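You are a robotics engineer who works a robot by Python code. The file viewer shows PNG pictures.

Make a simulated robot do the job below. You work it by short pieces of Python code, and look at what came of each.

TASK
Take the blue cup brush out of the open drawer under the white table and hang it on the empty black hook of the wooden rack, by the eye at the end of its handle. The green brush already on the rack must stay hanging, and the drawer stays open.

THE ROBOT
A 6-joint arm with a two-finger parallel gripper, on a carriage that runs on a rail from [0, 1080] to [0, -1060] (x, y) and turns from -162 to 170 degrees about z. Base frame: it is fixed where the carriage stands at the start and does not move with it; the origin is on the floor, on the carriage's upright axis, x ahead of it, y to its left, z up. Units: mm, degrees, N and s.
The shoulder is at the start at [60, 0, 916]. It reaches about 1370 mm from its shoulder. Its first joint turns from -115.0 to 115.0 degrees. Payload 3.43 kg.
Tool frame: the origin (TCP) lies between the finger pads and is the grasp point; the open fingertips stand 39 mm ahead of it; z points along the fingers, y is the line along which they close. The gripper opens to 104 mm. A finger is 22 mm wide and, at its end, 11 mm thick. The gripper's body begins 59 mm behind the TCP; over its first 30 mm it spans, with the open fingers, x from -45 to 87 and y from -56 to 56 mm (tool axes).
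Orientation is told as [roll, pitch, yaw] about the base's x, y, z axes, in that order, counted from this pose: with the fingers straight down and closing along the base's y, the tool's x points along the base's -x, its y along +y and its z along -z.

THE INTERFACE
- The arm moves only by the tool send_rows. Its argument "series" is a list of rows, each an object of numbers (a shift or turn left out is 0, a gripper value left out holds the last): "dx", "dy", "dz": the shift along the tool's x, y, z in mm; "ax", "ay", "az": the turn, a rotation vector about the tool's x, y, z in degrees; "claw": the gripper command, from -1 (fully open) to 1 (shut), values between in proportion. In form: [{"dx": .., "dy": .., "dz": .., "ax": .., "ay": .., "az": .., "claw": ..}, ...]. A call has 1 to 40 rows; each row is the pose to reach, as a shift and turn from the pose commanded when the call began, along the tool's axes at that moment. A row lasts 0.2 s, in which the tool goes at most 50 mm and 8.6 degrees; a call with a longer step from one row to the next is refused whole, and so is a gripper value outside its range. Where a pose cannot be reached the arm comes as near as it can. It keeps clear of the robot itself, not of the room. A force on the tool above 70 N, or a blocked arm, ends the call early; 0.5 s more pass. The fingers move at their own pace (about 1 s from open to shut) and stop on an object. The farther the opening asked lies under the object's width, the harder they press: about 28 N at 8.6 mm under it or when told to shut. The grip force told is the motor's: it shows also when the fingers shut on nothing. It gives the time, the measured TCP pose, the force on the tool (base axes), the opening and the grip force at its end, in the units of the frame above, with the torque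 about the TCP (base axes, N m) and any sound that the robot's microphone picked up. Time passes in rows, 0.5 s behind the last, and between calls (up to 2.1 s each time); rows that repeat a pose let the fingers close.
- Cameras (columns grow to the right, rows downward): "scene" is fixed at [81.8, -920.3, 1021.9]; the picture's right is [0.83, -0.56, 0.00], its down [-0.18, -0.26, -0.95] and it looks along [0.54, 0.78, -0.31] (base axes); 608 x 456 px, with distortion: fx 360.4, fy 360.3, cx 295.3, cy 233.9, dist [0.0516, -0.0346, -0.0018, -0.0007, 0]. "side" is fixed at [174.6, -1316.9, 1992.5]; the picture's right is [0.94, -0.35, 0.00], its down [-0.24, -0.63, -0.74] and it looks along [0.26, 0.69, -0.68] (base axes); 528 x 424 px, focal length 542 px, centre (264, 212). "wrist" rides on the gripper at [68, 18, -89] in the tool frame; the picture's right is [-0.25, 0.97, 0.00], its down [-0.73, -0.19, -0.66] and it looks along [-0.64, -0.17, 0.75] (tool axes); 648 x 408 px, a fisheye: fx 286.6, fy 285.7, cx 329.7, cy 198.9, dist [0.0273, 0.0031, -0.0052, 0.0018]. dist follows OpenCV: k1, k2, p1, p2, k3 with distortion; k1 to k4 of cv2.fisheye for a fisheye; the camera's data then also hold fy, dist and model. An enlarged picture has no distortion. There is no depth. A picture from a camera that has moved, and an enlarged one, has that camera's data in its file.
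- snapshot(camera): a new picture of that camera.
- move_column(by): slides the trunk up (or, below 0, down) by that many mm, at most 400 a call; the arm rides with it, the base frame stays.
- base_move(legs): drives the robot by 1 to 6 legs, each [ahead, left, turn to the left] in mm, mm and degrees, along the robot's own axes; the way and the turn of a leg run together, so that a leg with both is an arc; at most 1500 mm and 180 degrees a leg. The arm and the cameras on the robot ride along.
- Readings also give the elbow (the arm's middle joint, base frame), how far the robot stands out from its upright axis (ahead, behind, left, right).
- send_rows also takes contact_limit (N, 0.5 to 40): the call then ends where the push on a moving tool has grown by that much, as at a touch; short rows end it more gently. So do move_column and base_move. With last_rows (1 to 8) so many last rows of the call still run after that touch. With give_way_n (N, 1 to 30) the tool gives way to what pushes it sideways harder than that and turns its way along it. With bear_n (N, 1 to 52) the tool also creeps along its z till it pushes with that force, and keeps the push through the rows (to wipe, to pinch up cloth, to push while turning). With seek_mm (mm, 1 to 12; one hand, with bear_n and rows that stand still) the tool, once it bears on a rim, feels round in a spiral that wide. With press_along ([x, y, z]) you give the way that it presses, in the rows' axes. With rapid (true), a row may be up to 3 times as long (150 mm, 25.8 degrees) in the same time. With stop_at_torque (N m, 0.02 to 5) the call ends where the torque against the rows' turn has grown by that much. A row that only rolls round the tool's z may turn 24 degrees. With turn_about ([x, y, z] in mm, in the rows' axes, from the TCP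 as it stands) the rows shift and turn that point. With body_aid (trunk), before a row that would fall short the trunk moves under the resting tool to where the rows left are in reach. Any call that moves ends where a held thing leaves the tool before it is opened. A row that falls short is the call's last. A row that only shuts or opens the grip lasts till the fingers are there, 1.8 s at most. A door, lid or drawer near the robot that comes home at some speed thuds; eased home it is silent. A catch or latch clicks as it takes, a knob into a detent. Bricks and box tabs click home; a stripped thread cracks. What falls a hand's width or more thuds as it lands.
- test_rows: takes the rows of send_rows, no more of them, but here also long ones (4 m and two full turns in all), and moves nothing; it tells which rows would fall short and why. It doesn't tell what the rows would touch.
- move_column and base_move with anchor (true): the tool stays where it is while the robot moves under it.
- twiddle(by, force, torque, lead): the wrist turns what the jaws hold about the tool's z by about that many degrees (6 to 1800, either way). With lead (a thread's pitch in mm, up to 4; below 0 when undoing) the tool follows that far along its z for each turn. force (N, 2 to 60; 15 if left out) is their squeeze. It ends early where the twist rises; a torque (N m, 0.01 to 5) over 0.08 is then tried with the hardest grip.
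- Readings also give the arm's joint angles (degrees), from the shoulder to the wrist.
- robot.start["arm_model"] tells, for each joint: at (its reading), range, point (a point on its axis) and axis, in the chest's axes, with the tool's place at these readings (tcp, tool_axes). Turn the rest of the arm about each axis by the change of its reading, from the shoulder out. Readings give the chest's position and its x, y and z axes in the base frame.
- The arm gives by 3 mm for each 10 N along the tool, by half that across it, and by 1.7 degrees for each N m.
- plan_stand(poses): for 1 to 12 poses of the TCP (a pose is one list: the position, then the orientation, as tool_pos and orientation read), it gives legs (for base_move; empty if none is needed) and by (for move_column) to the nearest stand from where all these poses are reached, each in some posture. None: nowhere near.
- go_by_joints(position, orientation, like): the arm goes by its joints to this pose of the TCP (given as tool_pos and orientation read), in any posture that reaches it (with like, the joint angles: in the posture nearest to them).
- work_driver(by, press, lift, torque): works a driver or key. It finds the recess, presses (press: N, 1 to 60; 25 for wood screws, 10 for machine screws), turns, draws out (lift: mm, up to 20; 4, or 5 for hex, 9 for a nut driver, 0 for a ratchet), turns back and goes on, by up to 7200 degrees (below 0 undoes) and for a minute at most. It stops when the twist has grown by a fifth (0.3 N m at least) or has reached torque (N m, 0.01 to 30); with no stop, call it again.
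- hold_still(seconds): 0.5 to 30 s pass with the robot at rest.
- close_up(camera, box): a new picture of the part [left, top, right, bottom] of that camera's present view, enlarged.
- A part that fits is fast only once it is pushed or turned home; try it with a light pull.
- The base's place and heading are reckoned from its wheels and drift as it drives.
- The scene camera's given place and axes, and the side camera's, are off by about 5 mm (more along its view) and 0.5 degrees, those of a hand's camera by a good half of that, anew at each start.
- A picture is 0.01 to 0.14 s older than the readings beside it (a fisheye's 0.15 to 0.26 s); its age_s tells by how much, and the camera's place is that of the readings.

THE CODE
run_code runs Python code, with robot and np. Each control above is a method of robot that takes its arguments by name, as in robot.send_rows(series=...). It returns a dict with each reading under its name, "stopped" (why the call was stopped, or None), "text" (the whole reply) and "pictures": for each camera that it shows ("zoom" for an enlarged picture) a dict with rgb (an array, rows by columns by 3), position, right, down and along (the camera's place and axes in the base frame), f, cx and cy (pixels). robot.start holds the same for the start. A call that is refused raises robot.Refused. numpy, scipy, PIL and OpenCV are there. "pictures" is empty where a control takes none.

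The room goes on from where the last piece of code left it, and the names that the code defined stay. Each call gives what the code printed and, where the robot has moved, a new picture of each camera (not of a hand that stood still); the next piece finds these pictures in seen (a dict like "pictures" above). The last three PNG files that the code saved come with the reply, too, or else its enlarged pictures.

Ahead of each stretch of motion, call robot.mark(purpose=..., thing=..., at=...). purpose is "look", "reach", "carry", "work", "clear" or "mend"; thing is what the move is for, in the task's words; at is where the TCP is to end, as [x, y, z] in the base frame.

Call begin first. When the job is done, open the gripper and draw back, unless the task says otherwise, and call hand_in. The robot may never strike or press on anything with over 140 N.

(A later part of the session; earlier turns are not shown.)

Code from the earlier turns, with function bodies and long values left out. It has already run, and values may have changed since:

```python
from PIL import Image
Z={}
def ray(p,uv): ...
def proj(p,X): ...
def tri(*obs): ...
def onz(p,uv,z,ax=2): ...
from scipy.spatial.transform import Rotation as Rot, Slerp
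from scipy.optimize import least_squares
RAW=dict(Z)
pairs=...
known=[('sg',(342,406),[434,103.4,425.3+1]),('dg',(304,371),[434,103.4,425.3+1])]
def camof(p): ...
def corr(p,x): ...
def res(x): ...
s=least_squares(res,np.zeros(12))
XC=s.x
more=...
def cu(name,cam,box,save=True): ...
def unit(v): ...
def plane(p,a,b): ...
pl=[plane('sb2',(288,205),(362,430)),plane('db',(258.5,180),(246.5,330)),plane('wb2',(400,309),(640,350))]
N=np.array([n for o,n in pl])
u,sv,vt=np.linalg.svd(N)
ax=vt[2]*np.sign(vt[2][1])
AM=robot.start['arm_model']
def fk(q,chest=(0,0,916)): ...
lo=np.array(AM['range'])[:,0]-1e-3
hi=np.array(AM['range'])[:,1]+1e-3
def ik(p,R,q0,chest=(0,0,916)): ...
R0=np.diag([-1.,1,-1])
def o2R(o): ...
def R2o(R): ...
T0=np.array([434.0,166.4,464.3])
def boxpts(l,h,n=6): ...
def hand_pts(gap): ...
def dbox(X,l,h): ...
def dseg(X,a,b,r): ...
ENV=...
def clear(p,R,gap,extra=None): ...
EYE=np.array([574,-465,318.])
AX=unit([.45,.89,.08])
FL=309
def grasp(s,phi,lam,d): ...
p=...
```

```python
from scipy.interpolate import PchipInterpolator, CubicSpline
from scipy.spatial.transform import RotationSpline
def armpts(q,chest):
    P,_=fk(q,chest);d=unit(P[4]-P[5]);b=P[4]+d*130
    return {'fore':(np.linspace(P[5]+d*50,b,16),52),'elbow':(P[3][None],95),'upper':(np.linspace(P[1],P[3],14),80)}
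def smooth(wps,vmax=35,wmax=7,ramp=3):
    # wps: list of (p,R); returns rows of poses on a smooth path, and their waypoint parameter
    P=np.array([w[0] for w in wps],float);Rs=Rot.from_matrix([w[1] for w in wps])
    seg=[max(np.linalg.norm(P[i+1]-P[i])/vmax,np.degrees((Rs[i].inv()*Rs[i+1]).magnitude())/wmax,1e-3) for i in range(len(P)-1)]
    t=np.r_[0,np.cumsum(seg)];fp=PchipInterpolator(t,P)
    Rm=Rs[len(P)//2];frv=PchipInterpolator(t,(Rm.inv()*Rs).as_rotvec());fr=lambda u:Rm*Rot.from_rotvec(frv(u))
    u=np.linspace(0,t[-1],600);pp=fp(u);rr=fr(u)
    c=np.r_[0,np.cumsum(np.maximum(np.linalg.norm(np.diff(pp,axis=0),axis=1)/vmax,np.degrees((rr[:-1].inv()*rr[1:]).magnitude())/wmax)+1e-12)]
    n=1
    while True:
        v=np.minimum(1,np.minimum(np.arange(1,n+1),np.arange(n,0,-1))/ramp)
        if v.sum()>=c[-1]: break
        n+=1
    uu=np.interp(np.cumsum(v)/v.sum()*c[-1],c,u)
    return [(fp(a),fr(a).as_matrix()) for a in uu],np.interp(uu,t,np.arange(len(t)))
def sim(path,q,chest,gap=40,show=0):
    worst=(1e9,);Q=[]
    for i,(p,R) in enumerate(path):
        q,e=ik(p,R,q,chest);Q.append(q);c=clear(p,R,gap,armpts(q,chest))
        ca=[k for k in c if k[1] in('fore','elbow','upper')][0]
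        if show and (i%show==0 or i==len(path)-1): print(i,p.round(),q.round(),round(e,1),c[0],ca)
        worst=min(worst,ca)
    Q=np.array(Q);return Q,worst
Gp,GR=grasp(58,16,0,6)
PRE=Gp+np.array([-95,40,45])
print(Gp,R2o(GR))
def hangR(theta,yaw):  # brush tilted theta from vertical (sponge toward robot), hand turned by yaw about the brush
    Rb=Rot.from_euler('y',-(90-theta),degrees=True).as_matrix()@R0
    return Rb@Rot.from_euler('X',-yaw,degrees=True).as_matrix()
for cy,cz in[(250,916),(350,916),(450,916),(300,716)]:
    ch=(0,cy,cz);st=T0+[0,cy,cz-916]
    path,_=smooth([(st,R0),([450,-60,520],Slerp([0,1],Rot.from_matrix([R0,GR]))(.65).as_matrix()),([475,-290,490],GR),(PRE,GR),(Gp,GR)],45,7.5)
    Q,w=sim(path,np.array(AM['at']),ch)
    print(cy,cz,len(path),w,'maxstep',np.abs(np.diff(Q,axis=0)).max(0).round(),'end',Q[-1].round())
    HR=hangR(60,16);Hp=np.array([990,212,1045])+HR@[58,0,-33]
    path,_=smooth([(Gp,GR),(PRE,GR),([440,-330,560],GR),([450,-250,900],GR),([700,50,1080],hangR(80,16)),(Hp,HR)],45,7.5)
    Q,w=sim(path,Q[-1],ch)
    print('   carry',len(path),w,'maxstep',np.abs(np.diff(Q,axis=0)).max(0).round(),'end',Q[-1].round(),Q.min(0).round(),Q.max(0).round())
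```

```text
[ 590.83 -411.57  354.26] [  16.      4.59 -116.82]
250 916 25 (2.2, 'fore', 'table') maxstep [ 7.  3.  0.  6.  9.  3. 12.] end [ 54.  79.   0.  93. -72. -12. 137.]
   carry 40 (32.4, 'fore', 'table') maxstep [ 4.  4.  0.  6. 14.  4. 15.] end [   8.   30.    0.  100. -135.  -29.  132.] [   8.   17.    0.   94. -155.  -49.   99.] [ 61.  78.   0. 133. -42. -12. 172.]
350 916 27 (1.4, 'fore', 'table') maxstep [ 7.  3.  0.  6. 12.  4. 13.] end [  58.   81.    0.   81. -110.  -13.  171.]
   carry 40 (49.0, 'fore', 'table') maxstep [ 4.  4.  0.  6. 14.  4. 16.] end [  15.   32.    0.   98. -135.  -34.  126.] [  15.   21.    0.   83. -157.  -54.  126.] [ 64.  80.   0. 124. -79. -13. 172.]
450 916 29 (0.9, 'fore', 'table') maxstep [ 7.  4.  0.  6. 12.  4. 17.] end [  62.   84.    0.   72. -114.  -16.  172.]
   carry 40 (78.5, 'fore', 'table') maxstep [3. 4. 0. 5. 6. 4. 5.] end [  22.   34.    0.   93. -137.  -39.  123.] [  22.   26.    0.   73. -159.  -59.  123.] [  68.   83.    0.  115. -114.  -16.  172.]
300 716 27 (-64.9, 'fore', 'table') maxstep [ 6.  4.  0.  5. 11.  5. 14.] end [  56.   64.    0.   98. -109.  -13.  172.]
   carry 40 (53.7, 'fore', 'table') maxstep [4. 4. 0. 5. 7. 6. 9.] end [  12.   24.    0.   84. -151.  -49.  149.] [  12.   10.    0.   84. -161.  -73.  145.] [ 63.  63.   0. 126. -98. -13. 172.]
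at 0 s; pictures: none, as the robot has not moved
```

```python
for cy in(150,200,250,280,320):
    ch=(0,cy,916);q,e=ik(Gp,GR,np.array([54,79,0,93,-72,-12,137.]),ch)
    print(cy,q.round(),[k for k in clear(Gp,GR,40,armpts(q,ch)) if k[1]=='fore'][:2],fk(q,ch)[0][3])
cy=250;ch=(0,cy,916);st=T0+[0,cy,0]
SL=Slerp([0,1],Rot.from_matrix([R0,GR]))
path,_=smooth([(st,R0),([440,0,500],SL(.7).as_matrix()),([450,-150,520],SL(.92).as_matrix()),([475,-290,490],GR),(PRE,GR),(Gp,GR)],45,7.5)
Q,w=sim(path,np.array(AM['at']),ch,show=1)
```

```text
150 [ 49.  77.   0. 103. -37. -17. 105.] [(5.8, 'fore', 'table'), (41.0, 'fore', 'apron')] [ 504.58 -369.27 1020.36]
200 [ 52.  78.   0.  98. -51. -14. 117.] [(14.1, 'fore', 'table'), (47.1, 'fore', 'apron')] [ 482.47 -338.33 1015.48]
250 [ 54.  79.   0.  93. -73. -12. 137.] [(21.6, 'fore', 'table'), (52.1, 'fore', 'apron')] [ 462.14 -305.12 1007.13]
280 [ 55.  79.   0.  89. -85. -11. 149.] [(26.7, 'fore', 'table'), (55.9, 'fore', 'apron')] [ 450.81 -284.16 1000.65]
320 [ 57.  80.   0.  85. -99. -12. 161.] [(34.9, 'fore', 'table'), (62.6, 'fore', 'apron')] [ 435.93 -255.61  990.38]
0 [434. 405. 465.] [-22.  75.   0. 147.  -0. -42.  25.] 2.2 (23.0, 'fore', 'table') (23.0, 'fore', 'table')
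1 [434. 383. 466.] [-19.  75.   0. 147.  -1. -42.  27.] 10.5 (13.8, 'fore', 'table') (13.8, 'fore', 'table')
2 [434. 349. 468.] [-14.  76.   0. 147.  -2. -43.  30.] 21.6 (2.3, 'fore', 'table') (2.3, 'fore', 'table')
3 [434. 315. 470.] [ -9.  76.   0. 147.  -3. -43.  32.] 30.7 (-5.5, 'fore', 'table') (-5.5, 'fore', 'table')
4 [435. 279. 473.] [ -3.  76.   0. 147.  -4. -43.  34.] 37.5 (-9.0, 'fore', 'table') (-9.0, 'fore', 'table')
5 [435. 243. 476.] [  3.  76.   0. 147.  -5. -44.  36.] 41.7 (-8.2, 'fore', 'table') (-8.2, 'fore', 'table')
6 [436. 206. 479.] [  9.  75.   0. 147.  -6. -44.  38.] 43.1 (-2.8, 'fore', 'table') (-2.8, 'fore', 'table')
7 [436. 169. 483.] [ 15.  75.   0. 147.  -8. -45.  41.] 41.6 (7.4, 'fore', 'table') (7.4, 'fore', 'table')
8 [437. 131. 486.] [ 21.  74.   0. 147.  -9. -45.  43.] 37.2 (22.2, 'fore', 'table') (22.2, 'fore', 'table')
9 [438.  93. 490.] [ 26.  73.   0. 147. -10. -46.  46.] 29.9 (41.0, 'fore', 'table') (41.0, 'fore', 'table')
10 [439.  54. 494.] [ 31.  72.   0. 147. -11. -46.  49.] 19.9 (62.5, 'fore', 'table') (62.5, 'fore', 'table')
11 [440.  14. 498.] [ 36.  71.   0. 147. -12. -47.  52.] 7.5 (85.6, 'fore', 'table') (85.6, 'fore', 'table')
12 [441. -24. 503.] [ 40.  70.   0. 146. -13. -46.  56.] 0.0 (100.8, 'fing', 'far') (104.9, 'fore', 'table')
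13 [443. -61. 510.] [ 43.  68.   0. 144. -14. -43.  62.] 0.0 (70.9, 'fing', 'far') (118.1, 'fore', 'table')
14 [ 446. -100.  516.] [ 46.  66.   0. 141. -16. -40.  68.] 0.0 (44.7, 'fing', 'far') (128.2, 'fore', 'table')
15 [ 449. -144.  520.] [ 49.  65.   0. 138. -19. -36.  74.] 0.0 (37.1, 'fing', 'far') (133.8, 'fore', 'table')
16 [ 455. -187.  517.] [ 52.  64.   0. 134. -22. -31.  79.] 0.0 (39.4, 'fing', 'far') (134.0, 'fore', 'table')
17 [ 462. -229.  510.] [ 54.  64.   0. 129. -25. -28.  85.] 0.0 (64.0, 'fing', 'far') (129.3, 'fore', 'table')
18 [ 471. -270.  497.] [ 55.  65.   0. 124. -29. -24.  90.] 0.0 (99.3, 'fing', 'far') (122.9, 'fore', 'table')
19 [ 479. -308.  478.] [ 57.  67.   0. 119. -35. -21.  95.] 0.0 (92.1, 'body', 'pull') (115.9, 'fore', 'table')
20 [ 484. -337.  446.] [ 58.  70.   0. 114. -39. -19.  98.] 0.0 (80.4, 'body', 'pull') (111.0, 'fore', 'table')
21 [ 491. -362.  411.] [ 58.  73.   0. 109. -43. -18. 102.] 0.0 (70.5, 'cam', 'pull') (105.1, 'fore', 'table')
22 [ 513. -386.  383.] [ 58.  75.   0. 103. -51. -16. 110.] 0.0 (47.4, 'box', 'near') (87.2, 'fore', 'table')
23 [ 550. -402.  365.] [ 56.  77.   0.  98. -60. -13. 122.] 0.2 (29.2, 'box', 'near') (56.2, 'fore', 'table')
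24 [ 577. -409.  357.] [ 55.  78.   0.  94. -68. -12. 131.] 0.4 (22.1, 'box', 'near') (33.3, 'fore', 'table')
25 [ 591. -412.  354.] [ 54.  79.   0.  93. -72. -12. 137.] 0.5 (14.9, 'cam', 'cab') (21.7, 'fore', 'table')
at 0 s; pictures: none, as the robot has not moved
```

```python
for cy in(0,100,200):
  for cz in(1016,1116,1216,1316,1370):
    ch=(0,cy,cz);q,e=ik(Gp,GR,np.array([54,79,0,93,-40,-12,110.]),ch)
    HR=hangR(60,16);Hp=np.array([990,212,1045])+HR@[58,0,-33]
    q2,e2=ik(Hp,HR,np.array([0,50,0,93,-100,-22,110.]),ch)
    HR=hangR(10,16);Hp=np.array([1012,214,1003])+HR@[58,0,-33]
    q3,e3=ik(Hp,HR,np.array([0,50,0,93,-40,-32,40.]),ch)
    print(cy,cz,q.round(),round(e,1),[k for k in clear(Gp,GR,40,armpts(q,ch)) if k[1]=='fore'][:1],q2.round(),q3.round())
```

```text
0 1016 [ 40.  86.   0. 109. -16. -31.  92.] 0.0 [(-30.0, 'fore', 'table')] [ -11.   36.    0.  104. -122.  -13.  132.] [-12.  50.   0. 115.  -5. -66.   4.]
0 1116 [ 40.  94.   0. 100. -16. -30.  92.] 0.0 [(-27.5, 'fore', 'table')] [-11.  42.   0. 107. -82. -11.  91.] [-12.  59.   0. 113.  -5. -72.   3.]
0 1216 [ 40. 103.   0.  89. -18. -27.  94.] 0.0 [(-20.3, 'fore', 'table')] [-11.  49.   0. 108. -48. -14.  57.] [-12.  67.   0. 110.  -5. -77.   3.]
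0 1316 [ 40. 111.   0.  76. -21. -23.  98.] 0.0 [(-9.0, 'fore', 'table')] [-11.  57.   0. 107. -33. -19.  41.] [-12.  75.   0. 105.  -5. -81.   3.]
0 1370 [ 40. 116.   0.  67. -25. -20. 101.] 0.0 [(-0.5, 'fore', 'table')] [-11.  61.   0. 106. -29. -22.  37.] [-12.  80.   0. 102.  -5. -82.   3.]
100 1016 [ 47.  86.   0. 101. -26. -22.  96.] 0.0 [(-6.4, 'fore', 'table')] [  -3.   35.    0.  106. -117.  -16.  121.] [ -4.  50.   0. 117. -13. -67.   6.]
100 1116 [ 47.  94.   0.  92. -27. -21.  97.] 0.0 [(-4.7, 'fore', 'table')] [ -3.  42.   0. 109. -85. -14.  88.] [ -4.  58.   0. 115. -13. -74.   4.]
100 1216 [ 47. 102.   0.  80. -30. -19. 101.] 0.0 [(1.0, 'fore', 'table')] [ -3.  49.   0. 110. -57. -17.  59.] [ -4.  67.   0. 112. -13. -79.   3.]
100 1316 [ 47. 112.   0.  66. -40. -15. 111.] 0.0 [(11.2, 'fore', 'table')] [ -3.  57.   0. 109. -42. -22.  43.] [ -4.  75.   0. 107. -12. -82.   2.]
100 1370 [ 47. 117.   0.  57. -52. -12. 123.] 0.1 [(18.7, 'fore', 'table')] [ -3.  61.   0. 108. -38. -24.  38.] [ -4.  80.   0. 103. -12. -83.   2.]
200 1016 [ 52.  86.   0.  91. -48. -14. 114.] 0.1 [(12.6, 'fore', 'table')] [   4.   35.    0.  106. -118.  -21.  116.] [  4.  50.   0. 117. -22. -68.   8.]
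200 1116 [ 52.  95.   0.  82. -51. -14. 117.] 0.1 [(14.1, 'fore', 'table')] [  4.  42.   0. 108. -92. -18.  89.] [  4.  58.   0. 115. -21. -74.   5.]
200 1216 [ 52. 103.   0.  70. -60. -12. 127.] 1.1 [(19.3, 'fore', 'table')] [  4.  49.   0. 110. -68. -19.  63.] [  4.  67.   0. 112. -21. -79.   3.]
200 1316 [ 52. 113.   0.  55. -82. -11. 148.] 5.3 [(30.5, 'fore', 'table')] [  4.  57.   0. 109. -53. -23.  47.] [  4.  75.   0. 107. -21. -82.   2.]
200 1370 [ 52. 119.   0.  45. -96. -11. 163.] 12.4 [(41.7, 'fore', 'table')] [  4.  61.   0. 108. -47. -25.  41.] [  4.  80.   0. 103. -20. -83.   2.]
at 0 s; pictures: none, as the robot has not moved
```

```python
ch=(0,0,1036);st=T0+[0,0,120]
L=np.array([470,-345,450.])
wps=[(st,R0),([445,0,535],SL(.42).as_matrix()),([445,-160,522],SL(.8).as_matrix()),([458,-280,495],SL(.97).as_matrix()),(L,GR)]
path,_=smooth(wps,42,7.5)
Q,w=sim(path,np.array(AM['at']),ch,show=1)
for cy in(90,180,270):
    q,e=ik(L,GR,Q[-1],(0,cy,1036));print(cy,q.round(),clear(L,GR,40,armpts(q,(0,cy,1036)))[:2])
```

```text
0 [435. 158. 581.] [-23.  75.   0. 147.  -0. -42.  25.] 0.0 (95.3, 'wrist', 'table') (98.9, 'fore', 'table')
1 [436. 142. 575.] [-20.  76.   0. 147.  -1. -44.  28.] 1.6 (91.1, 'fore', 'table') (91.1, 'fore', 'table')
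2 [439. 118. 565.] [-17.  78.   0. 147.  -1. -47.  32.] 4.5 (80.1, 'fore', 'table') (80.1, 'fore', 'table')
3 [441.  94. 557.] [-13.  79.   0. 147.  -2. -49.  36.] 6.6 (69.9, 'fore', 'table') (69.9, 'fore', 'table')
4 [443.  69. 549.] [ -9.  80.   0. 147.  -3. -51.  40.] 8.0 (61.3, 'fore', 'table') (61.3, 'fore', 'table')
5 [444.  44. 543.] [ -5.  82.   0. 147.  -3. -53.  43.] 9.0 (55.4, 'fore', 'table') (55.4, 'fore', 'table')
6 [445.  19. 538.] [ -1.  83.   0. 147.  -4. -55.  47.] 9.6 (50.2, 'fore', 'table') (50.2, 'fore', 'table')
7 [445.  -6. 534.] [  3.  83.   0. 147.  -4. -57.  50.] 10.1 (47.6, 'fore', 'table') (47.6, 'fore', 'table')
8 [445. -30. 532.] [  7.  84.   0. 147.  -5. -59.  54.] 10.2 (47.7, 'fore', 'table') (47.7, 'fore', 'table')
9 [445. -54. 530.] [ 10.  84.   0. 147.  -5. -60.  58.] 9.5 (49.5, 'fore', 'table') (49.5, 'fore', 'table')
10 [445. -78. 529.] [ 14.  84.   0. 147.  -6. -61.  62.] 7.9 (52.3, 'fore', 'table') (52.3, 'fore', 'table')
11 [ 445. -103.  527.] [ 18.  84.   0. 147.  -6. -62.  65.] 4.7 (48.7, 'fing', 'far') (57.4, 'fore', 'table')
12 [ 445. -132.  525.] [ 22.  84.   0. 147.  -6. -64.  69.] 0.1 (43.2, 'fing', 'far') (64.7, 'fore', 'table')
13 [ 445. -164.  522.] [ 26.  84.   0. 146.  -7. -63.  72.] 0.0 (39.8, 'fing', 'far') (71.1, 'fore', 'table')
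14 [ 447. -200.  516.] [ 31.  83.   0. 144.  -8. -61.  76.] 0.0 (47.5, 'fing', 'far') (77.0, 'fore', 'table')
15 [ 452. -239.  507.] [ 35.  83.   0. 141.  -9. -58.  80.] 0.0 (74.3, 'fing', 'far') (81.4, 'fore', 'table')
16 [ 458. -278.  496.] [ 38.  82.   0. 138. -10. -54.  82.] 0.0 (83.4, 'fore', 'table') (83.4, 'fore', 'table')
17 [ 464. -314.  476.] [ 41.  82.   0. 134. -11. -51.  83.] 0.0 (80.2, 'fore', 'table') (80.2, 'fore', 'table')
18 [ 468. -335.  459.] [ 43.  83.   0. 131. -12. -48.  83.] 0.0 (76.0, 'fore', 'table') (76.0, 'fore', 'table')
19 [ 470. -345.  450.] [ 44.  83.   0. 129. -12. -47.  83.] 0.0 (73.3, 'fore', 'table') (73.3, 'fore', 'table')
90 [ 50.  81.   0. 122. -17. -38.  82.] [(94.5, 'body', 'pull'), (97.2, 'cam', 'pull')]
180 [ 56.  80.   0. 114. -25. -28.  85.] [(94.5, 'body', 'pull'), (97.2, 'cam', 'pull')]
270 [ 60.  79.   0. 105. -39. -20.  96.] [(94.5, 'body', 'pull'), (97.2, 'cam', 'pull')]
at 0 s; pictures: none, as the robot has not moved
```

```python
ST=dict(r=robot.start,p=T0.copy(),R=R0.copy())
def upd(r):
    ST['r']=r;ST['p']=np.array(r['tool_pos']);ST['R']=o2R(r['orientation'])
    print({k:r[k] for k in('stopped','time_s','tool_pos','orientation','ft_force','moment','finger_gap','gripper_force','joint angles','chest position','robot x, y, heading') if k in r})
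    for k in r:
        if 'sound' in k: print(k,r[k])
    return r
def claw(gap): return 1-2*gap/104
def rows(path,claws=None,base=None):
    p0,Rb=base or (ST['p'],ST['R']);out=[]
    for i,(p,R) in enumerate(path):
        d=Rb.T@(np.array(p)-p0);a=np.degrees(Rot.from_matrix(Rb.T@R).as_rotvec())
        row=dict(zip(('dx','dy','dz','ax','ay','az'),[round(float(v),3) for v in np.r_[d,a]]))
        if claws is not None: row['claw']=float(claws if np.isscalar(claws) else claws[i])
        out.append(row)
    return out
W0=RAW['w0']
WC=dict(position=R0.T@(W0['position']-T0),**{k:R0.T@W0[k] for k in('right','down','along')})
def wcam(p,R):
    q={k:v for k,v in W0.items() if k!='rgb'};q['position']=p+R@WC['position']
    for k in('right','down','along'): q[k]=R@WC[k]
    return q
L=np.array([492,-385,425.])
print(proj(wcam(L,GR),[EYE,EYE+58*AX,EYE+140*AX]),proj(wcam(L,GR),[L+GR@[0,25,39],L+GR@[0,25,-30]]))
ch=(0,0,1056);st=T0+[0,0,140]
mk=lambda st:smooth([(st,R0),([445,0,538],SL(.42).as_matrix()),([447,-160,520],SL(.8).as_matrix()),([465,-290,485],SL(.97).as_matrix()),(L,GR)],42,7.5)[0]
path=mk(st);Q,w=sim(path,np.array(AM['at']),ch,show=5);print(w)
assert w[0]>30
robot.mark(purpose='reach',thing='blue cup brush',at=[float(v) for v in Gp])
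upd(robot.move_column(by=140))
path=mk(ST['p']);t=robot.test_rows(series=rows(path,claw(42)));print(t['text'])
```

```text
[[429.68 113.21]
 [422.58  46.65]
 [403.1  -60.73]] [[377.91 130.22]
 [406.74 233.87]]
0 [435. 158. 600.] [-23.  75.   0. 147.  -0. -42.  25.] 0.0 (101.8, 'wrist', 'table') (110.6, 'fore', 'table')
5 [443.  44. 549.] [ -5.  83.   0. 147.  -3. -56.  43.] 1.7 (64.2, 'fore', 'table') (64.2, 'fore', 'table')
10 [446. -78. 529.] [ 14.  86.   0. 146.  -6. -63.  62.] 0.0 (56.5, 'fore', 'table') (56.5, 'fore', 'table')
15 [ 457. -244.  501.] [ 35.  84.   0. 138.  -9. -57.  80.] 0.0 (76.0, 'fore', 'table') (76.0, 'fore', 'table')
20 [ 492. -385.  425.] [ 45.  86.   0. 121. -14. -41.  84.] 0.0 (58.2, 'fore', 'table') (58.2, 'fore', 'table')
(54.9, 'fore', 'table')
{'stopped': None, 'time_s': 2.3, 'tool_pos': [433.0, 166.6, 604.4], 'orientation': [0.0, 0.0, 0.0], 'ft_force': [0.6, 0.3, 0.6], 'moment': [0.0, -0.03, 0.01], 'finger_gap': 104.1, 'gripper_force': 0.1, 'joint angles': [-24.1, 74.4, 0.0, 146.7, 0.0, -41.1, 24.1], 'chest position': [-0.7, -0.1, 1055.3], 'robot x, y, heading': [1.1, -1.9, 0.1]}
would fall short: row 3, 4, 5, 6, 14, 15, 16, 17, 18, 19, 20, 21 (row 3: joint 3 at its end (1 is at the shoulder); short by 19.0 mm and 5.0 degrees; no clear posture reaches the last pose from here; with body_aid the robot looks for a place from which the rows are in reach)
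at 2 s; pictures: scene, wrist, side
```

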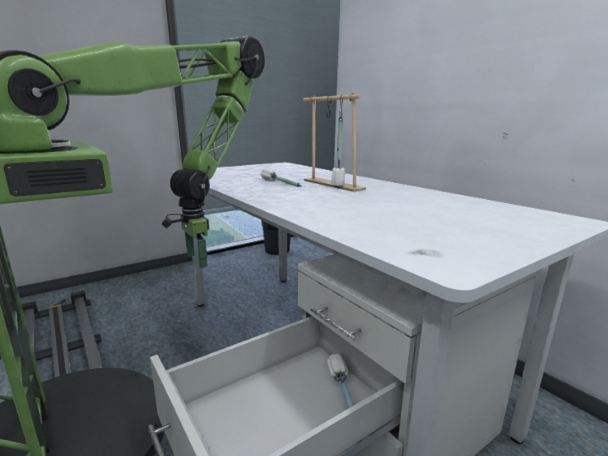

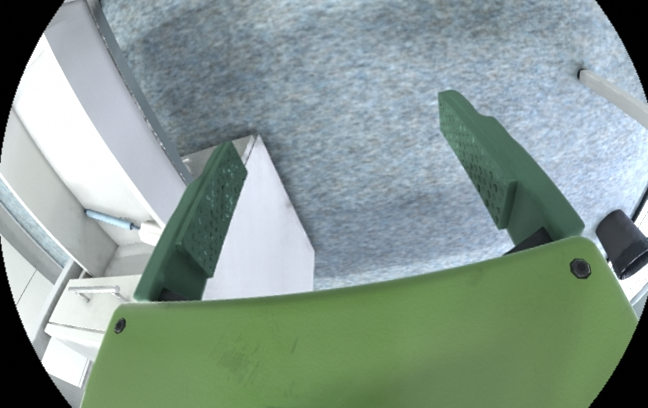

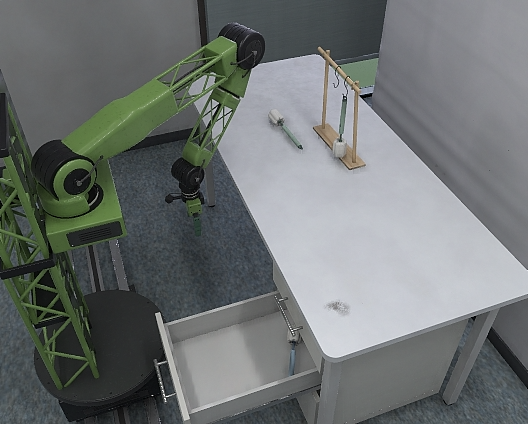

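```python
print({k:v for k,v in t.items() if k!='text'})
for i in(3,8,12,13,14,16,20):
    print(i,path[i][0],R2o(path[i][1]),robot.test_rows(series=rows([path[i]]))['text'])
print(robot.plan_stand(poses=[[*map(float,Gp),*map(float,R2o(GR))]])['text'])
print(rows(path)[12:15])
cu('wb3','wrist',[78,200,108,226]);cu('wb4','wrist',[70,180,170,310])
```

```text
{'stopped': None, 'would fall short': 'row 3, 4, 5, 6, 14, 15, 16, 17, 18, 19, 20, 21 (row 3: joint 3 at its end (1 is at the shoulder); short by 19.0 mm and 5.0 degrees; no clear posture reaches the last pose from here; with body_aid the robot looks for a place from which the rows are in reach)', 'pictures': {}}
3 [439.97  93.64 567.49] [  3.16  -1.94 -21.87] would fall short: row 1 (row 1: joint 3 at its end (1 is at the shoulder); short by 55.0 mm and 14.0 degrees; the last pose is in reach with the trunk moved by 50.0 mm; with body_aid the robot looks for a place from which the rows are in reach)
8 [445.51 -30.98 533.48] [  9.27  -2.19 -58.48] would fall short: row 1 (row 1: joint 3 at its end (1 is at the shoulder); short by 200.0 mm and 57.0 degrees; another posture of the arm reaches the last pose; with body_aid the robot looks for a place from which the rows are in reach)
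12 [ 446.51 -132.77  523.71] [ 13.5    0.31 -87.64] would fall short: row 1 (row 1: joint 3 at its end (1 is at the shoulder); short by 301.0 mm and 85.0 degrees; another posture of the arm reaches the last pose; with body_aid the robot looks for a place from which the rows are in reach)
13 [ 447.22 -166.48  518.96] [ 14.32   1.25 -94.9 ] would fall short: row 1 (row 1: joint 3 at its end (1 is at the shoulder); short by 335.0 mm and 93.0 degrees; no clear posture reaches the last pose from here; it does with the tool turned by [1.0, 15.0, 0.0] degrees about the base axes; with body_aid the robot looks for a place from which the rows are in reach)
14 [ 450.8  -204.66  511.06] [  15.02    2.27 -102.14] would fall short: row 1 (row 1: joint 3 at its end (1 is at the shoulder); short by 374.0 mm and 100.0 degrees; no clear posture reaches the last pose from here; it does with the tool turned by [-14.0, 3.0, -4.0] degrees about the base axes; with body_aid the robot looks for a place from which the rows are in reach)
16 [ 463.62 -282.81  487.75] [  15.79    3.94 -112.87] would fall short: row 1 (row 1: joint 3 at its end (1 is at the shoulder); short by 454.0 mm and 111.0 degrees; no clear posture reaches the last pose from here; it does with the tool turned by [-26.0, 12.0, -8.0] degrees about the base axes; with body_aid the robot looks for a place from which the rows are in reach)
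20 [ 492. -385.  425.] [  16.      4.59 -116.82] would fall short: row 1 (row 1: joint 3 at its end (1 is at the shoulder); short by 571.0 mm and 116.0 degrees; no clear posture reaches the last pose from here; with body_aid the robot looks for a place from which the rows are in reach)
legs: [[0.0, 0.0, -15.0]]
by: 0.0
[{'dx': -13.506, 'dy': -299.373, 'dz': 80.69, 'ax': -10.995, 'ay': -10.078, 'az': 87.24}, {'dx': -14.223, 'dy': -333.077, 'dz': 85.444, 'ax': -11.911, 'ay': -10.917, 'az': 94.509}, {'dx': -17.801, 'dy': -371.26, 'dz': 93.339, 'ax': -12.826, 'ay': -11.756, 'az': 101.77}]
at 2 s; pictures: scene, wrist, side, wb3.png, wb4.png
```

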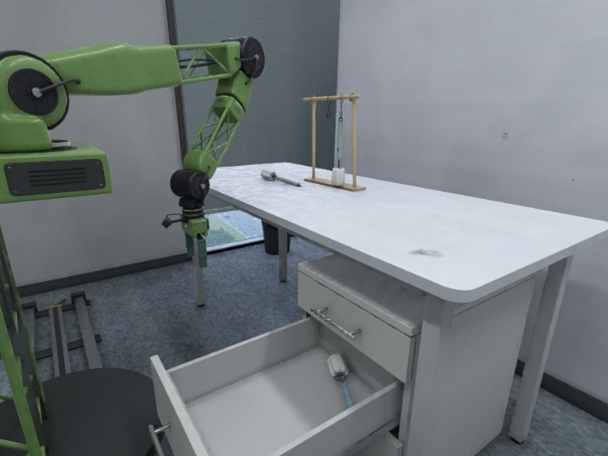

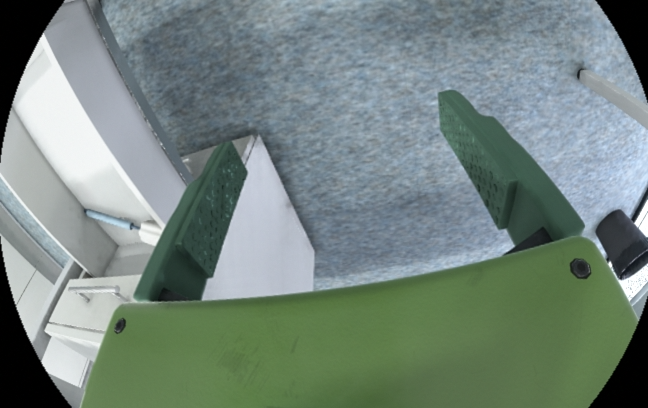

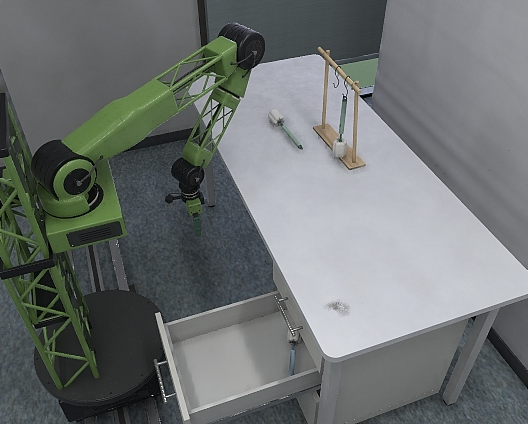

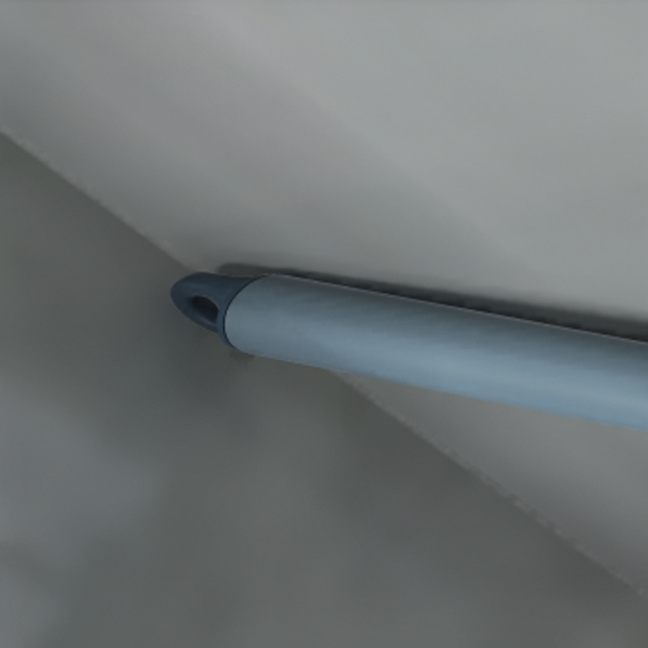

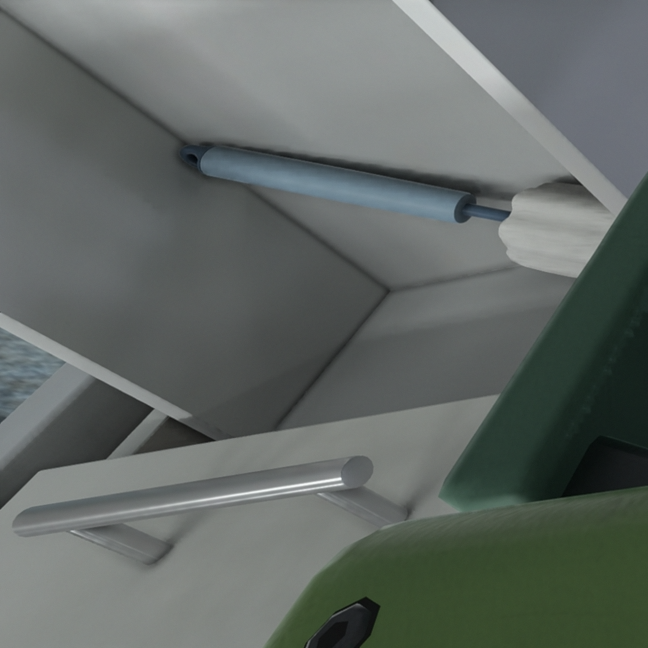

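```python
ch=np.array(ST['r']['chest position'])
for q1 in(0,10,20,30,40,50,60,70):
    line=[]
    for q2 in(76,80,84,88,92,96):
        P,R=fk([q1,q2,0,95,-30,-20,100],ch)
        r=robot.plan_stand(poses=[[*map(float,P[7]),*map(float,R2o(R))]])
        line.append('ok' if (r.get('legs')==[] and not r.get('by')) else str((r.get('legs'),r.get('by'))))
    print(q1,line)
```

```text
0 ['ok', 'ok', 'ok', 'ok', 'ok', 'ok']
10 ['ok', 'ok', 'ok', 'ok', 'ok', 'ok']
20 ['ok', 'ok', 'ok', 'ok', 'ok', 'ok']
30 ['([[0.0, 0.0, -15.0]], 0.0)', '([[0.0, 0.0, -15.0]], 0.0)', '([[0.0, 0.0, -15.0]], 0.0)', '([[0.0, 0.0, -15.0]], 0.0)', '([[0.0, -75.2, 0.0]], 0.0)', '([[0.0, -75.2, 0.0]], 0.0)']
40 ['([[0.0, 0.0, -15.0]], 0.0)', '([[0.0, 0.0, -15.0]], 0.0)', '([[0.0, 0.0, -15.0]], 0.0)', '([[0.0, 0.0, -15.0]], 0.0)', '([[0.0, 0.0, -15.0]], 0.0)', '([[0.0, 0.0, -15.0]], 0.0)']
50 ['([[0.0, 0.0, 15.0]], 0.0)', '([[0.0, 0.0, 15.0]], 0.0)', '([[0.0, 0.0, 15.0]], 0.0)', '([[0.0, 0.0, 15.0]], 0.0)', '([[0.0, 0.0, 15.0]], 0.0)', '([[0.0, 0.0, 15.0]], 0.0)']
60 ['([[0.0, 0.0, 15.0]], 0.0)', '([[0.0, 0.0, 15.0]], 0.0)', '([[0.0, 0.0, 15.0]], 0.0)', '([[0.0, 0.0, 15.0]], 0.0)', '([[0.0, 0.0, 15.0]], 0.0)', '([[0.0, 0.0, 15.0]], 0.0)']
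70 ['ok', 'ok', 'ok', 'ok', 'ok', 'ok']
at 2 s; pictures: scene, wrist, side
```

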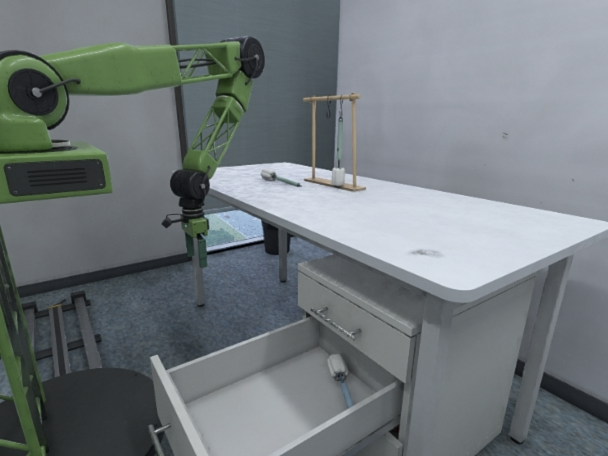

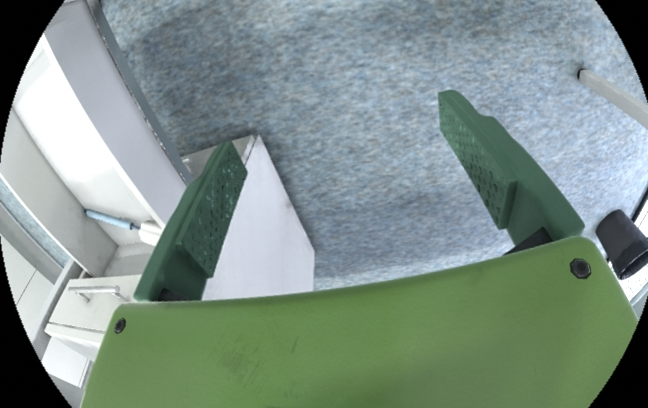

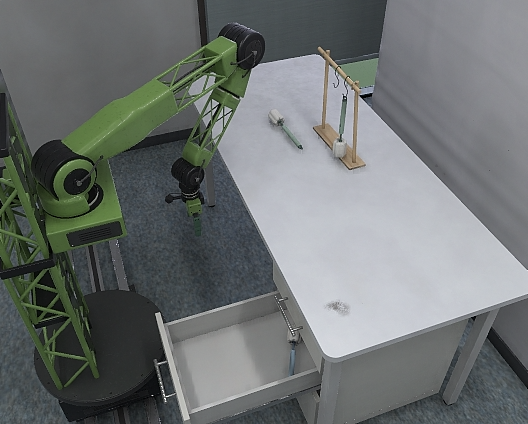

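```python
for q1 in(-60,-50,-40,-33,-28,-25,22,24,26,28):
    line=[]
    for q2 in(20,40,60,84):
        P,R=fk([q1,q2,0,105,-30,-20,100],ch)
        r=robot.plan_stand(poses=[[*map(float,P[7]),*map(float,R2o(R))]])
        line.append('ok' if (r.get('legs')==[] and not r.get('by')) else 'X')
    print(q1,line)
```

```text
-60 ['X', 'X', 'X', 'X']
-50 ['X', 'X', 'X', 'X']
-40 ['X', 'X', 'X', 'X']
-33 ['X', 'X', 'X', 'X']
-28 ['X', 'X', 'X', 'X']
-25 ['X', 'X', 'X', 'X']
22 ['ok', 'ok', 'ok', 'ok']
24 ['ok', 'ok', 'ok', 'ok']
26 ['X', 'X', 'X', 'X']
28 ['X', 'X', 'X', 'X']
at 2 s; pictures: scene, wrist, side
```

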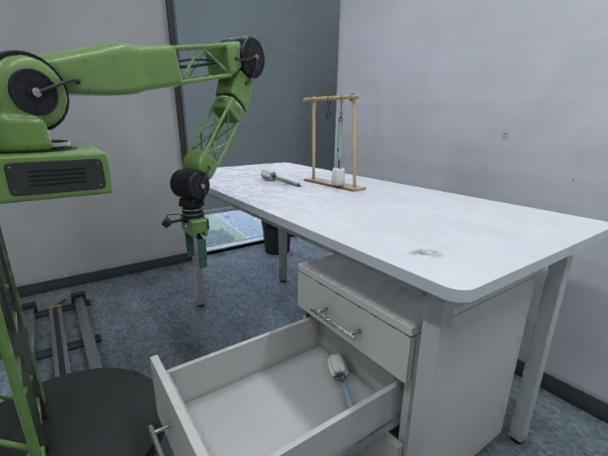

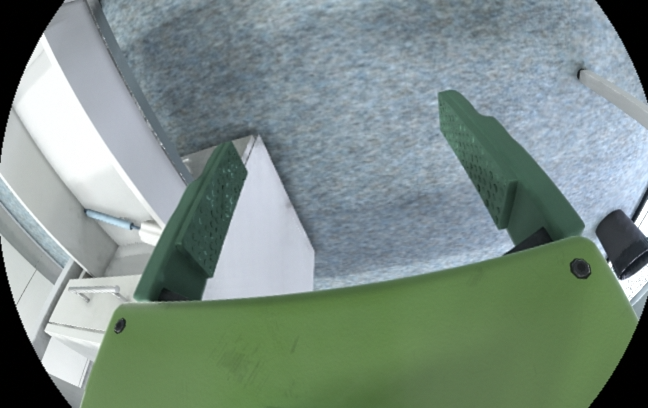

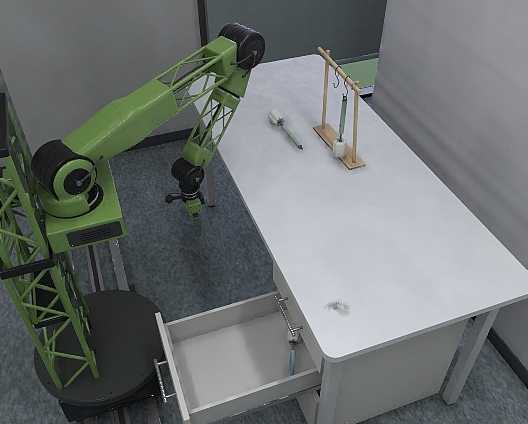

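```python
fk0=fk
def fk(q,chest=(0,0,916,0)):
    P,R=fk0(q,(0,0,0));H=Rot.from_euler('z',chest[3] if len(chest)>3 else 0,degrees=True).as_matrix()
    return P@H.T+np.array(chest[:3]),H@R
def chest():
    r=ST['r'];a=r['chest axes'][0];return (*r['chest position'],np.degrees(np.arctan2(a[1],a[0])))
q=ST['r']['joint angles']
for f in(.2,.4,.6,.8,1):
    ch=(0,300*f,1055,-48*f);P,R=fk(q,ch);c=clear(P[7],R,104,armpts(q,ch))[0];print(P[7],c);assert c[0]>40
for cy in(266,300):
    ch=(0,cy,1055,-48);qq,e=ik(Gp,GR,np.array([5,85,0,90,-60,-12,120.]),ch);print(qq,e,[k for k in clear(Gp,GR,40,armpts(qq,ch)) if k[1]=='fore'][0])
robot.mark(purpose='reach',thing='blue cup brush',at=[float(v) for v in Gp])
r=upd(robot.base_move(legs=[[0,300,-48]]));print(r['text'])
```

```text
[455.78 152.61 604.17] (83.7, 'wrist', 'table')
[464.84 135.3  604.17] (75.5, 'box', 'table')
[460.88 117.57 604.17] (79.2, 'box', 'table')
[444.01 101.58 604.17] (92.4, 'body', 'table')
[414.71  89.47 604.17] (117.6, 'body', 'table')
[  3.69  89.8    0.    83.43 -60.21 -12.28 126.64] 0.879379438753996 (19.2, 'fore', 'table')
[  5.11  90.3    0.    80.   -71.14 -11.39 136.44] 5.217311907745111 (25.7, 'fore', 'table')
{'stopped': None, 'time_s': 4.8, 'tool_pos': [412.5, 48.9, 604.5], 'orientation': [0.0, 0.0, -48.7], 'ft_force': [0.3, -0.2, -0.4], 'moment': [-0.04, -0.01, 0.07], 'finger_gap': 104.1, 'gripper_force': 0.1, 'joint angles': [-24.1, 74.4, 0.0, 146.7, -0.1, -41.2, 24.1], 'chest position': [0.0, 265.6, 1053.4], 'robot x, y, heading': [0.6, 261.6, -48.8]}
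time_s: 4.8
tool_pos: [412.5, 48.9, 604.5]
orientation: [0.0, 0.0, -48.7]
ft_force: [0.3, -0.2, -0.4]
moment: [-0.04, -0.01, 0.07]
finger_gap: 104.1
gripper_force: 0.1
joint angles: [-24.1, 74.4, 0.0, 146.7, -0.1, -41.2, 24.1]
elbow: [656.3, -62.7, 1194.3]
trunk travel left (down, up): [-670.0, 320.0]
robot x, y, heading: [0.6, 261.6, -48.8]
stands out: [1256.0, 874.0, 792.0, 1128.0]
chest position: [0.0, 265.6, 1053.4]
chest axes: [[0.6605, -0.7508, 0.0001], [0.7508, 0.6605, 0.0], [0.0, 0.0001, 1.0]]
cut short: leg 1
at 5 s; pictures: scene, wrist, side
```

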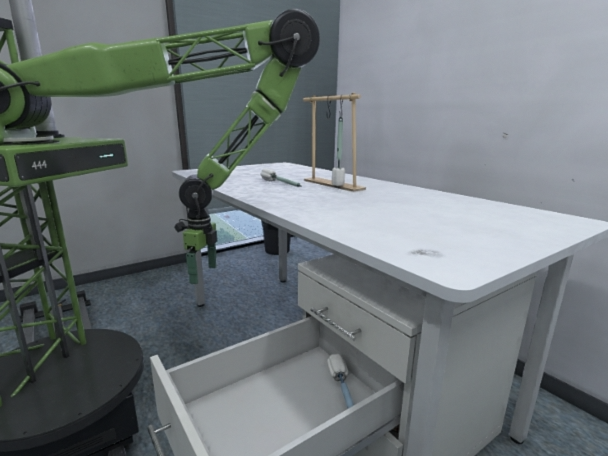

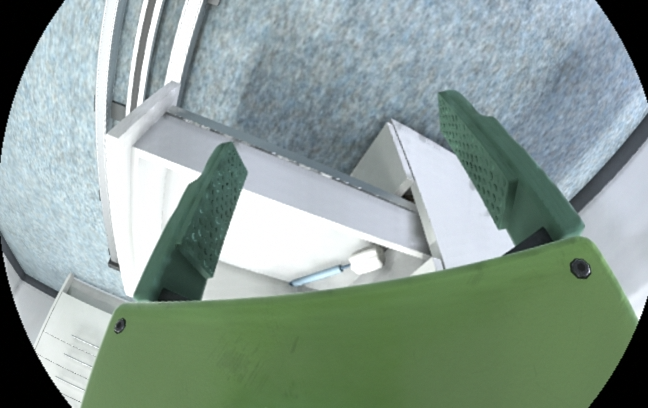

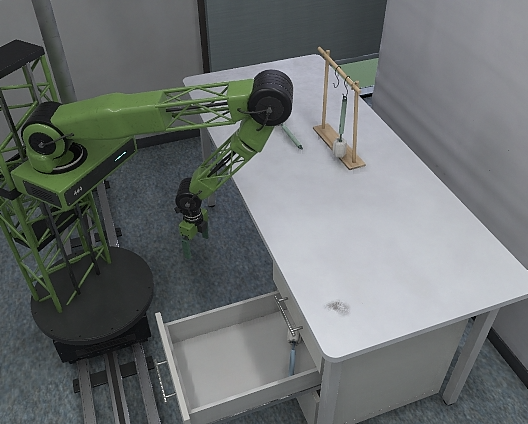

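```python
cu('wb5','wrist',[282,270,308,296]);cu('wb6','wrist',[280,225,395,310])
print(proj('wb6',[EYE,[638,-339,328.6]]),proj('wb4',[EYE,[638,-339,328.6],[612,-228,517],[612,-394,517]]))
SL=Slerp([0,1],Rot.from_matrix([ST['R'],GR]))
L=np.array([505,-380,415.])
path,_=smooth([(ST['p'],ST['R']),([445,-150,545],SL(.6).as_matrix()),([472,-290,482],SL(.95).as_matrix()),(L,GR)],42,7.5)
Q,w=sim(path,np.array(ST['r']['joint angles']),chest(),gap=60,show=2)
print(robot.test_rows(series=rows(path,claw(42)))['text'])
print(robot.test_rows(series=rows(path+smooth([(L,GR),(Gp,GR)],15)[0],claw(42)))['text'])
```

```text
[[ 86.27 406.93]
 [347.17 315.9 ]] [[196.54 156.52]
 [458.73 206.72]
 [343.12 474.92]
 [ 18.76 524.68]]
0 [414.  39. 602.] [-23.  74.   0. 146.  -1. -41.  25.] 0.0 (118.6, 'body', 'table') (131.6, 'fore', 'table')
2 [422. -13. 590.] [-16.  74.   0. 143.  -4. -39.  33.] 0.0 (114.7, 'body', 'table') (131.0, 'fore', 'table')
4 [433. -79. 570.] [ -9.  74.   0. 137.  -9. -36.  44.] 0.0 (96.4, 'fing', 'far') (128.5, 'fore', 'table')
6 [ 445. -151.  545.] [ -3.  75.   0. 131. -14. -33.  57.] 0.0 (62.7, 'fing', 'far') (124.7, 'fore', 'table')
8 [ 457. -219.  517.] [  1.  76.   0. 124. -19. -31.  71.] 0.0 (59.6, 'fing', 'far') (122.2, 'fore', 'table')
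10 [ 472. -289.  483.] [  5.  78.   0. 115. -25. -27.  84.] 0.0 (94.9, 'fing', 'pull') (114.4, 'fore', 'table')
12 [ 493. -351.  439.] [  6.  82.   0. 105. -32. -22.  94.] 0.0 (71.6, 'body', 'pull') (98.8, 'fore', 'table')
14 [ 505. -380.  415.] [  7.  84.   0.  99. -38. -19. 100.] 0.0 (56.7, 'cam', 'pull') (89.6, 'fore', 'table')
every row is in reach
every row is in reach
at 5 s; pictures: scene, wrist, side, wb5.png, wb6.png
```

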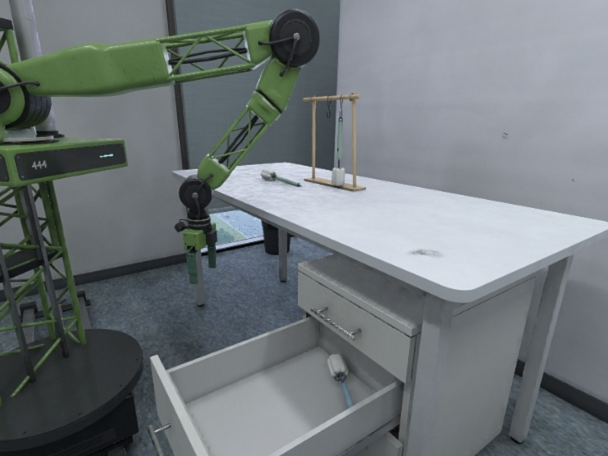

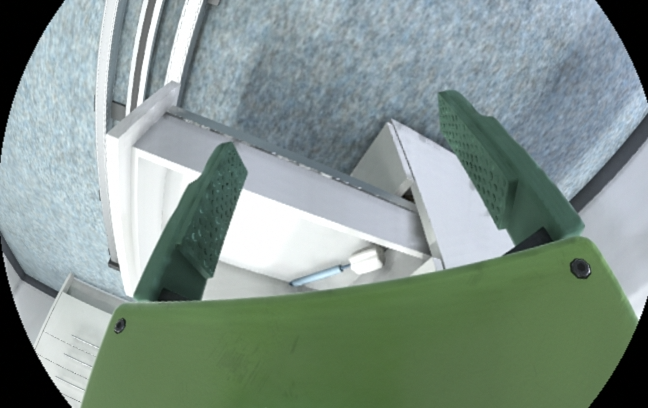

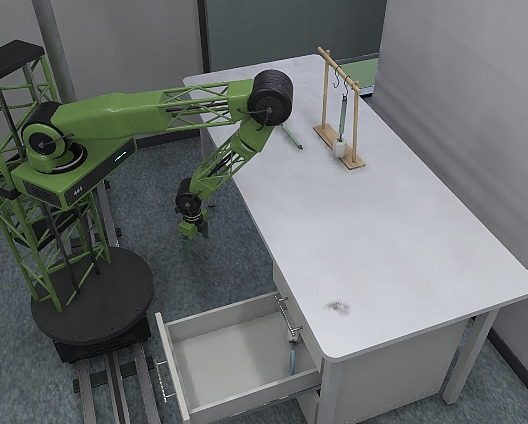

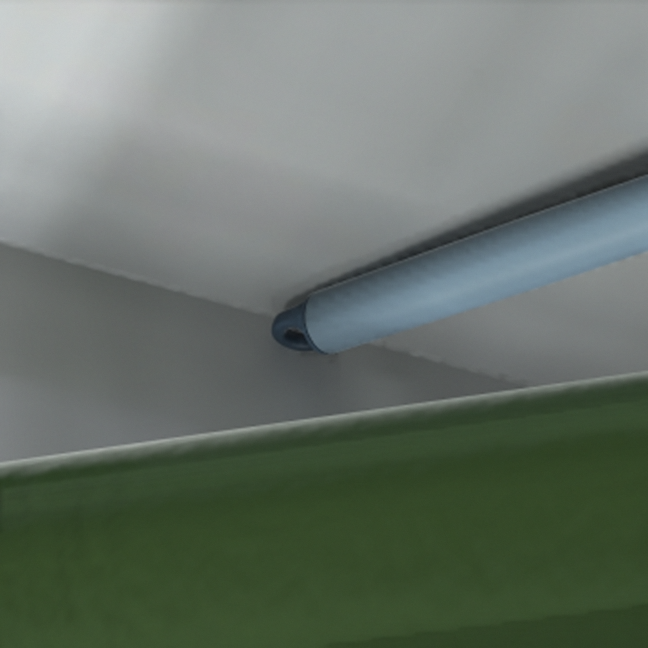

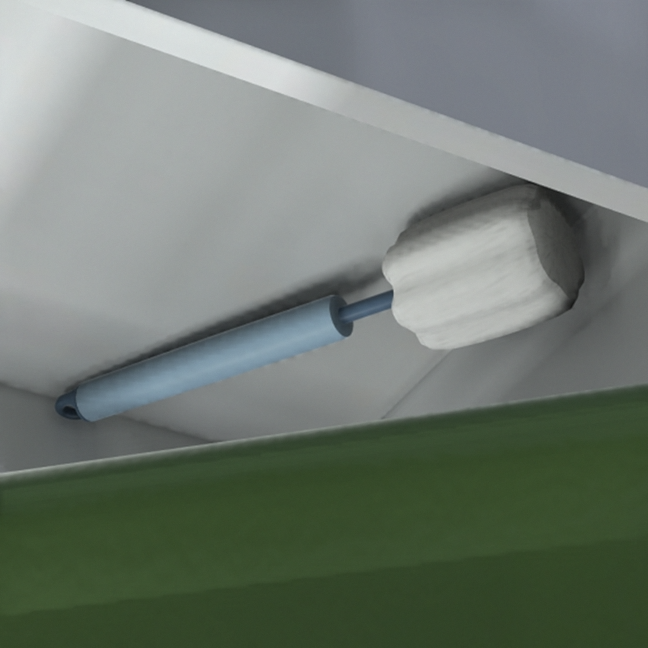

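```python
robot.mark(purpose='reach',thing='blue cup brush',at=[float(v) for v in Gp])
r=upd(robot.send_rows(series=rows(path,claw(42))))
CMD=(L.copy(),GR.copy())
```

```text
{'stopped': None, 'time_s': 8.2, 'tool_pos': [504.7, -378.2, 414.8], 'orientation': [15.9, 4.8, -116.8], 'ft_force': [0.3, -0.4, 0.8], 'moment': [-0.02, -0.01, -0.01], 'finger_gap': 41.7, 'gripper_force': 0.0, 'joint angles': [6.7, 83.9, 0.0, 99.2, -38.2, -18.8, 100.1], 'chest position': [0.0, 265.6, 1053.4], 'robot x, y, heading': [0.6, 261.6, -48.8]}
at 8 s; pictures: scene, wrist, side
```

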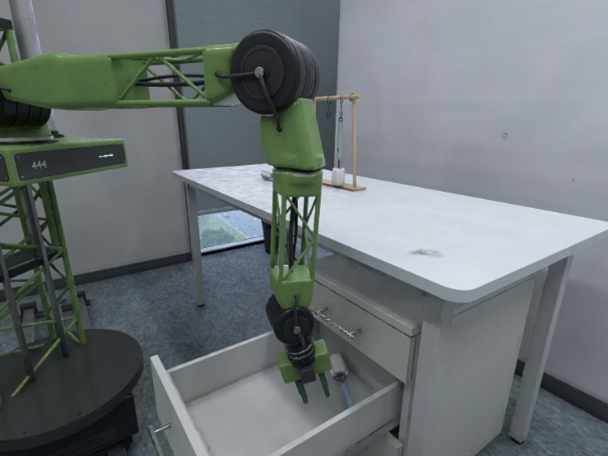

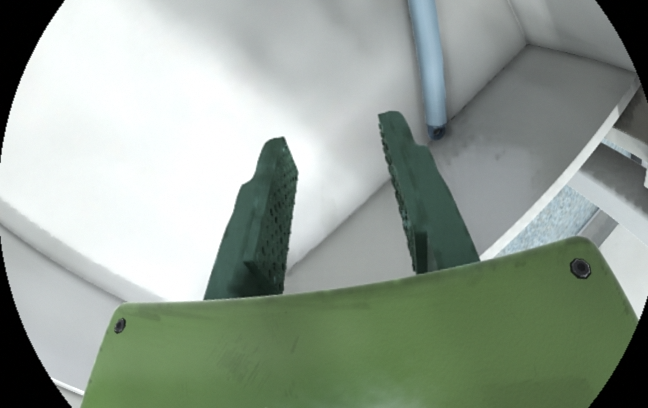

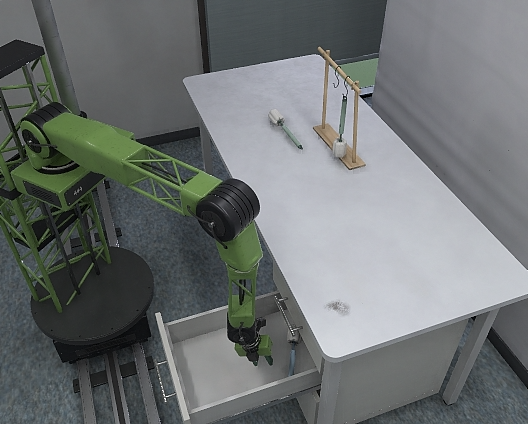

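```python
PL=(ST['p'].copy(),ST['R'].copy())
Z['wL']=RAW['wL']=seen['wrist']
cu('we','wrist',[418,110,454,146]);cu('sf','scene',[275,335,365,415]);cu('df','side',[228,315,312,385])
def tips(p,R,gap): return np.array([p+R@[a,b*gap/2,39] for b in(-1,1) for a in(-11,11)])
for n in('sf','df','wL'): print(n,proj(n,tips(*PL,41.7)))
print(proj('we',EYE))
```

```text
sf [[244.45 409.22]
 [235.66 365.93]
 [341.73 379.04]
 [330.71 336.48]]
df [[193.87 319.98]
 [198.49 283.67]
 [265.48 317.35]
 [269.55 280.83]]
wL [[296.69 165.46]
 [283.01 131.05]
 [372.42 149.09]
 [364.57 111.73]]
[[246.54 373.37]]
at 8 s; pictures: we.png, sf.png, df.png
```

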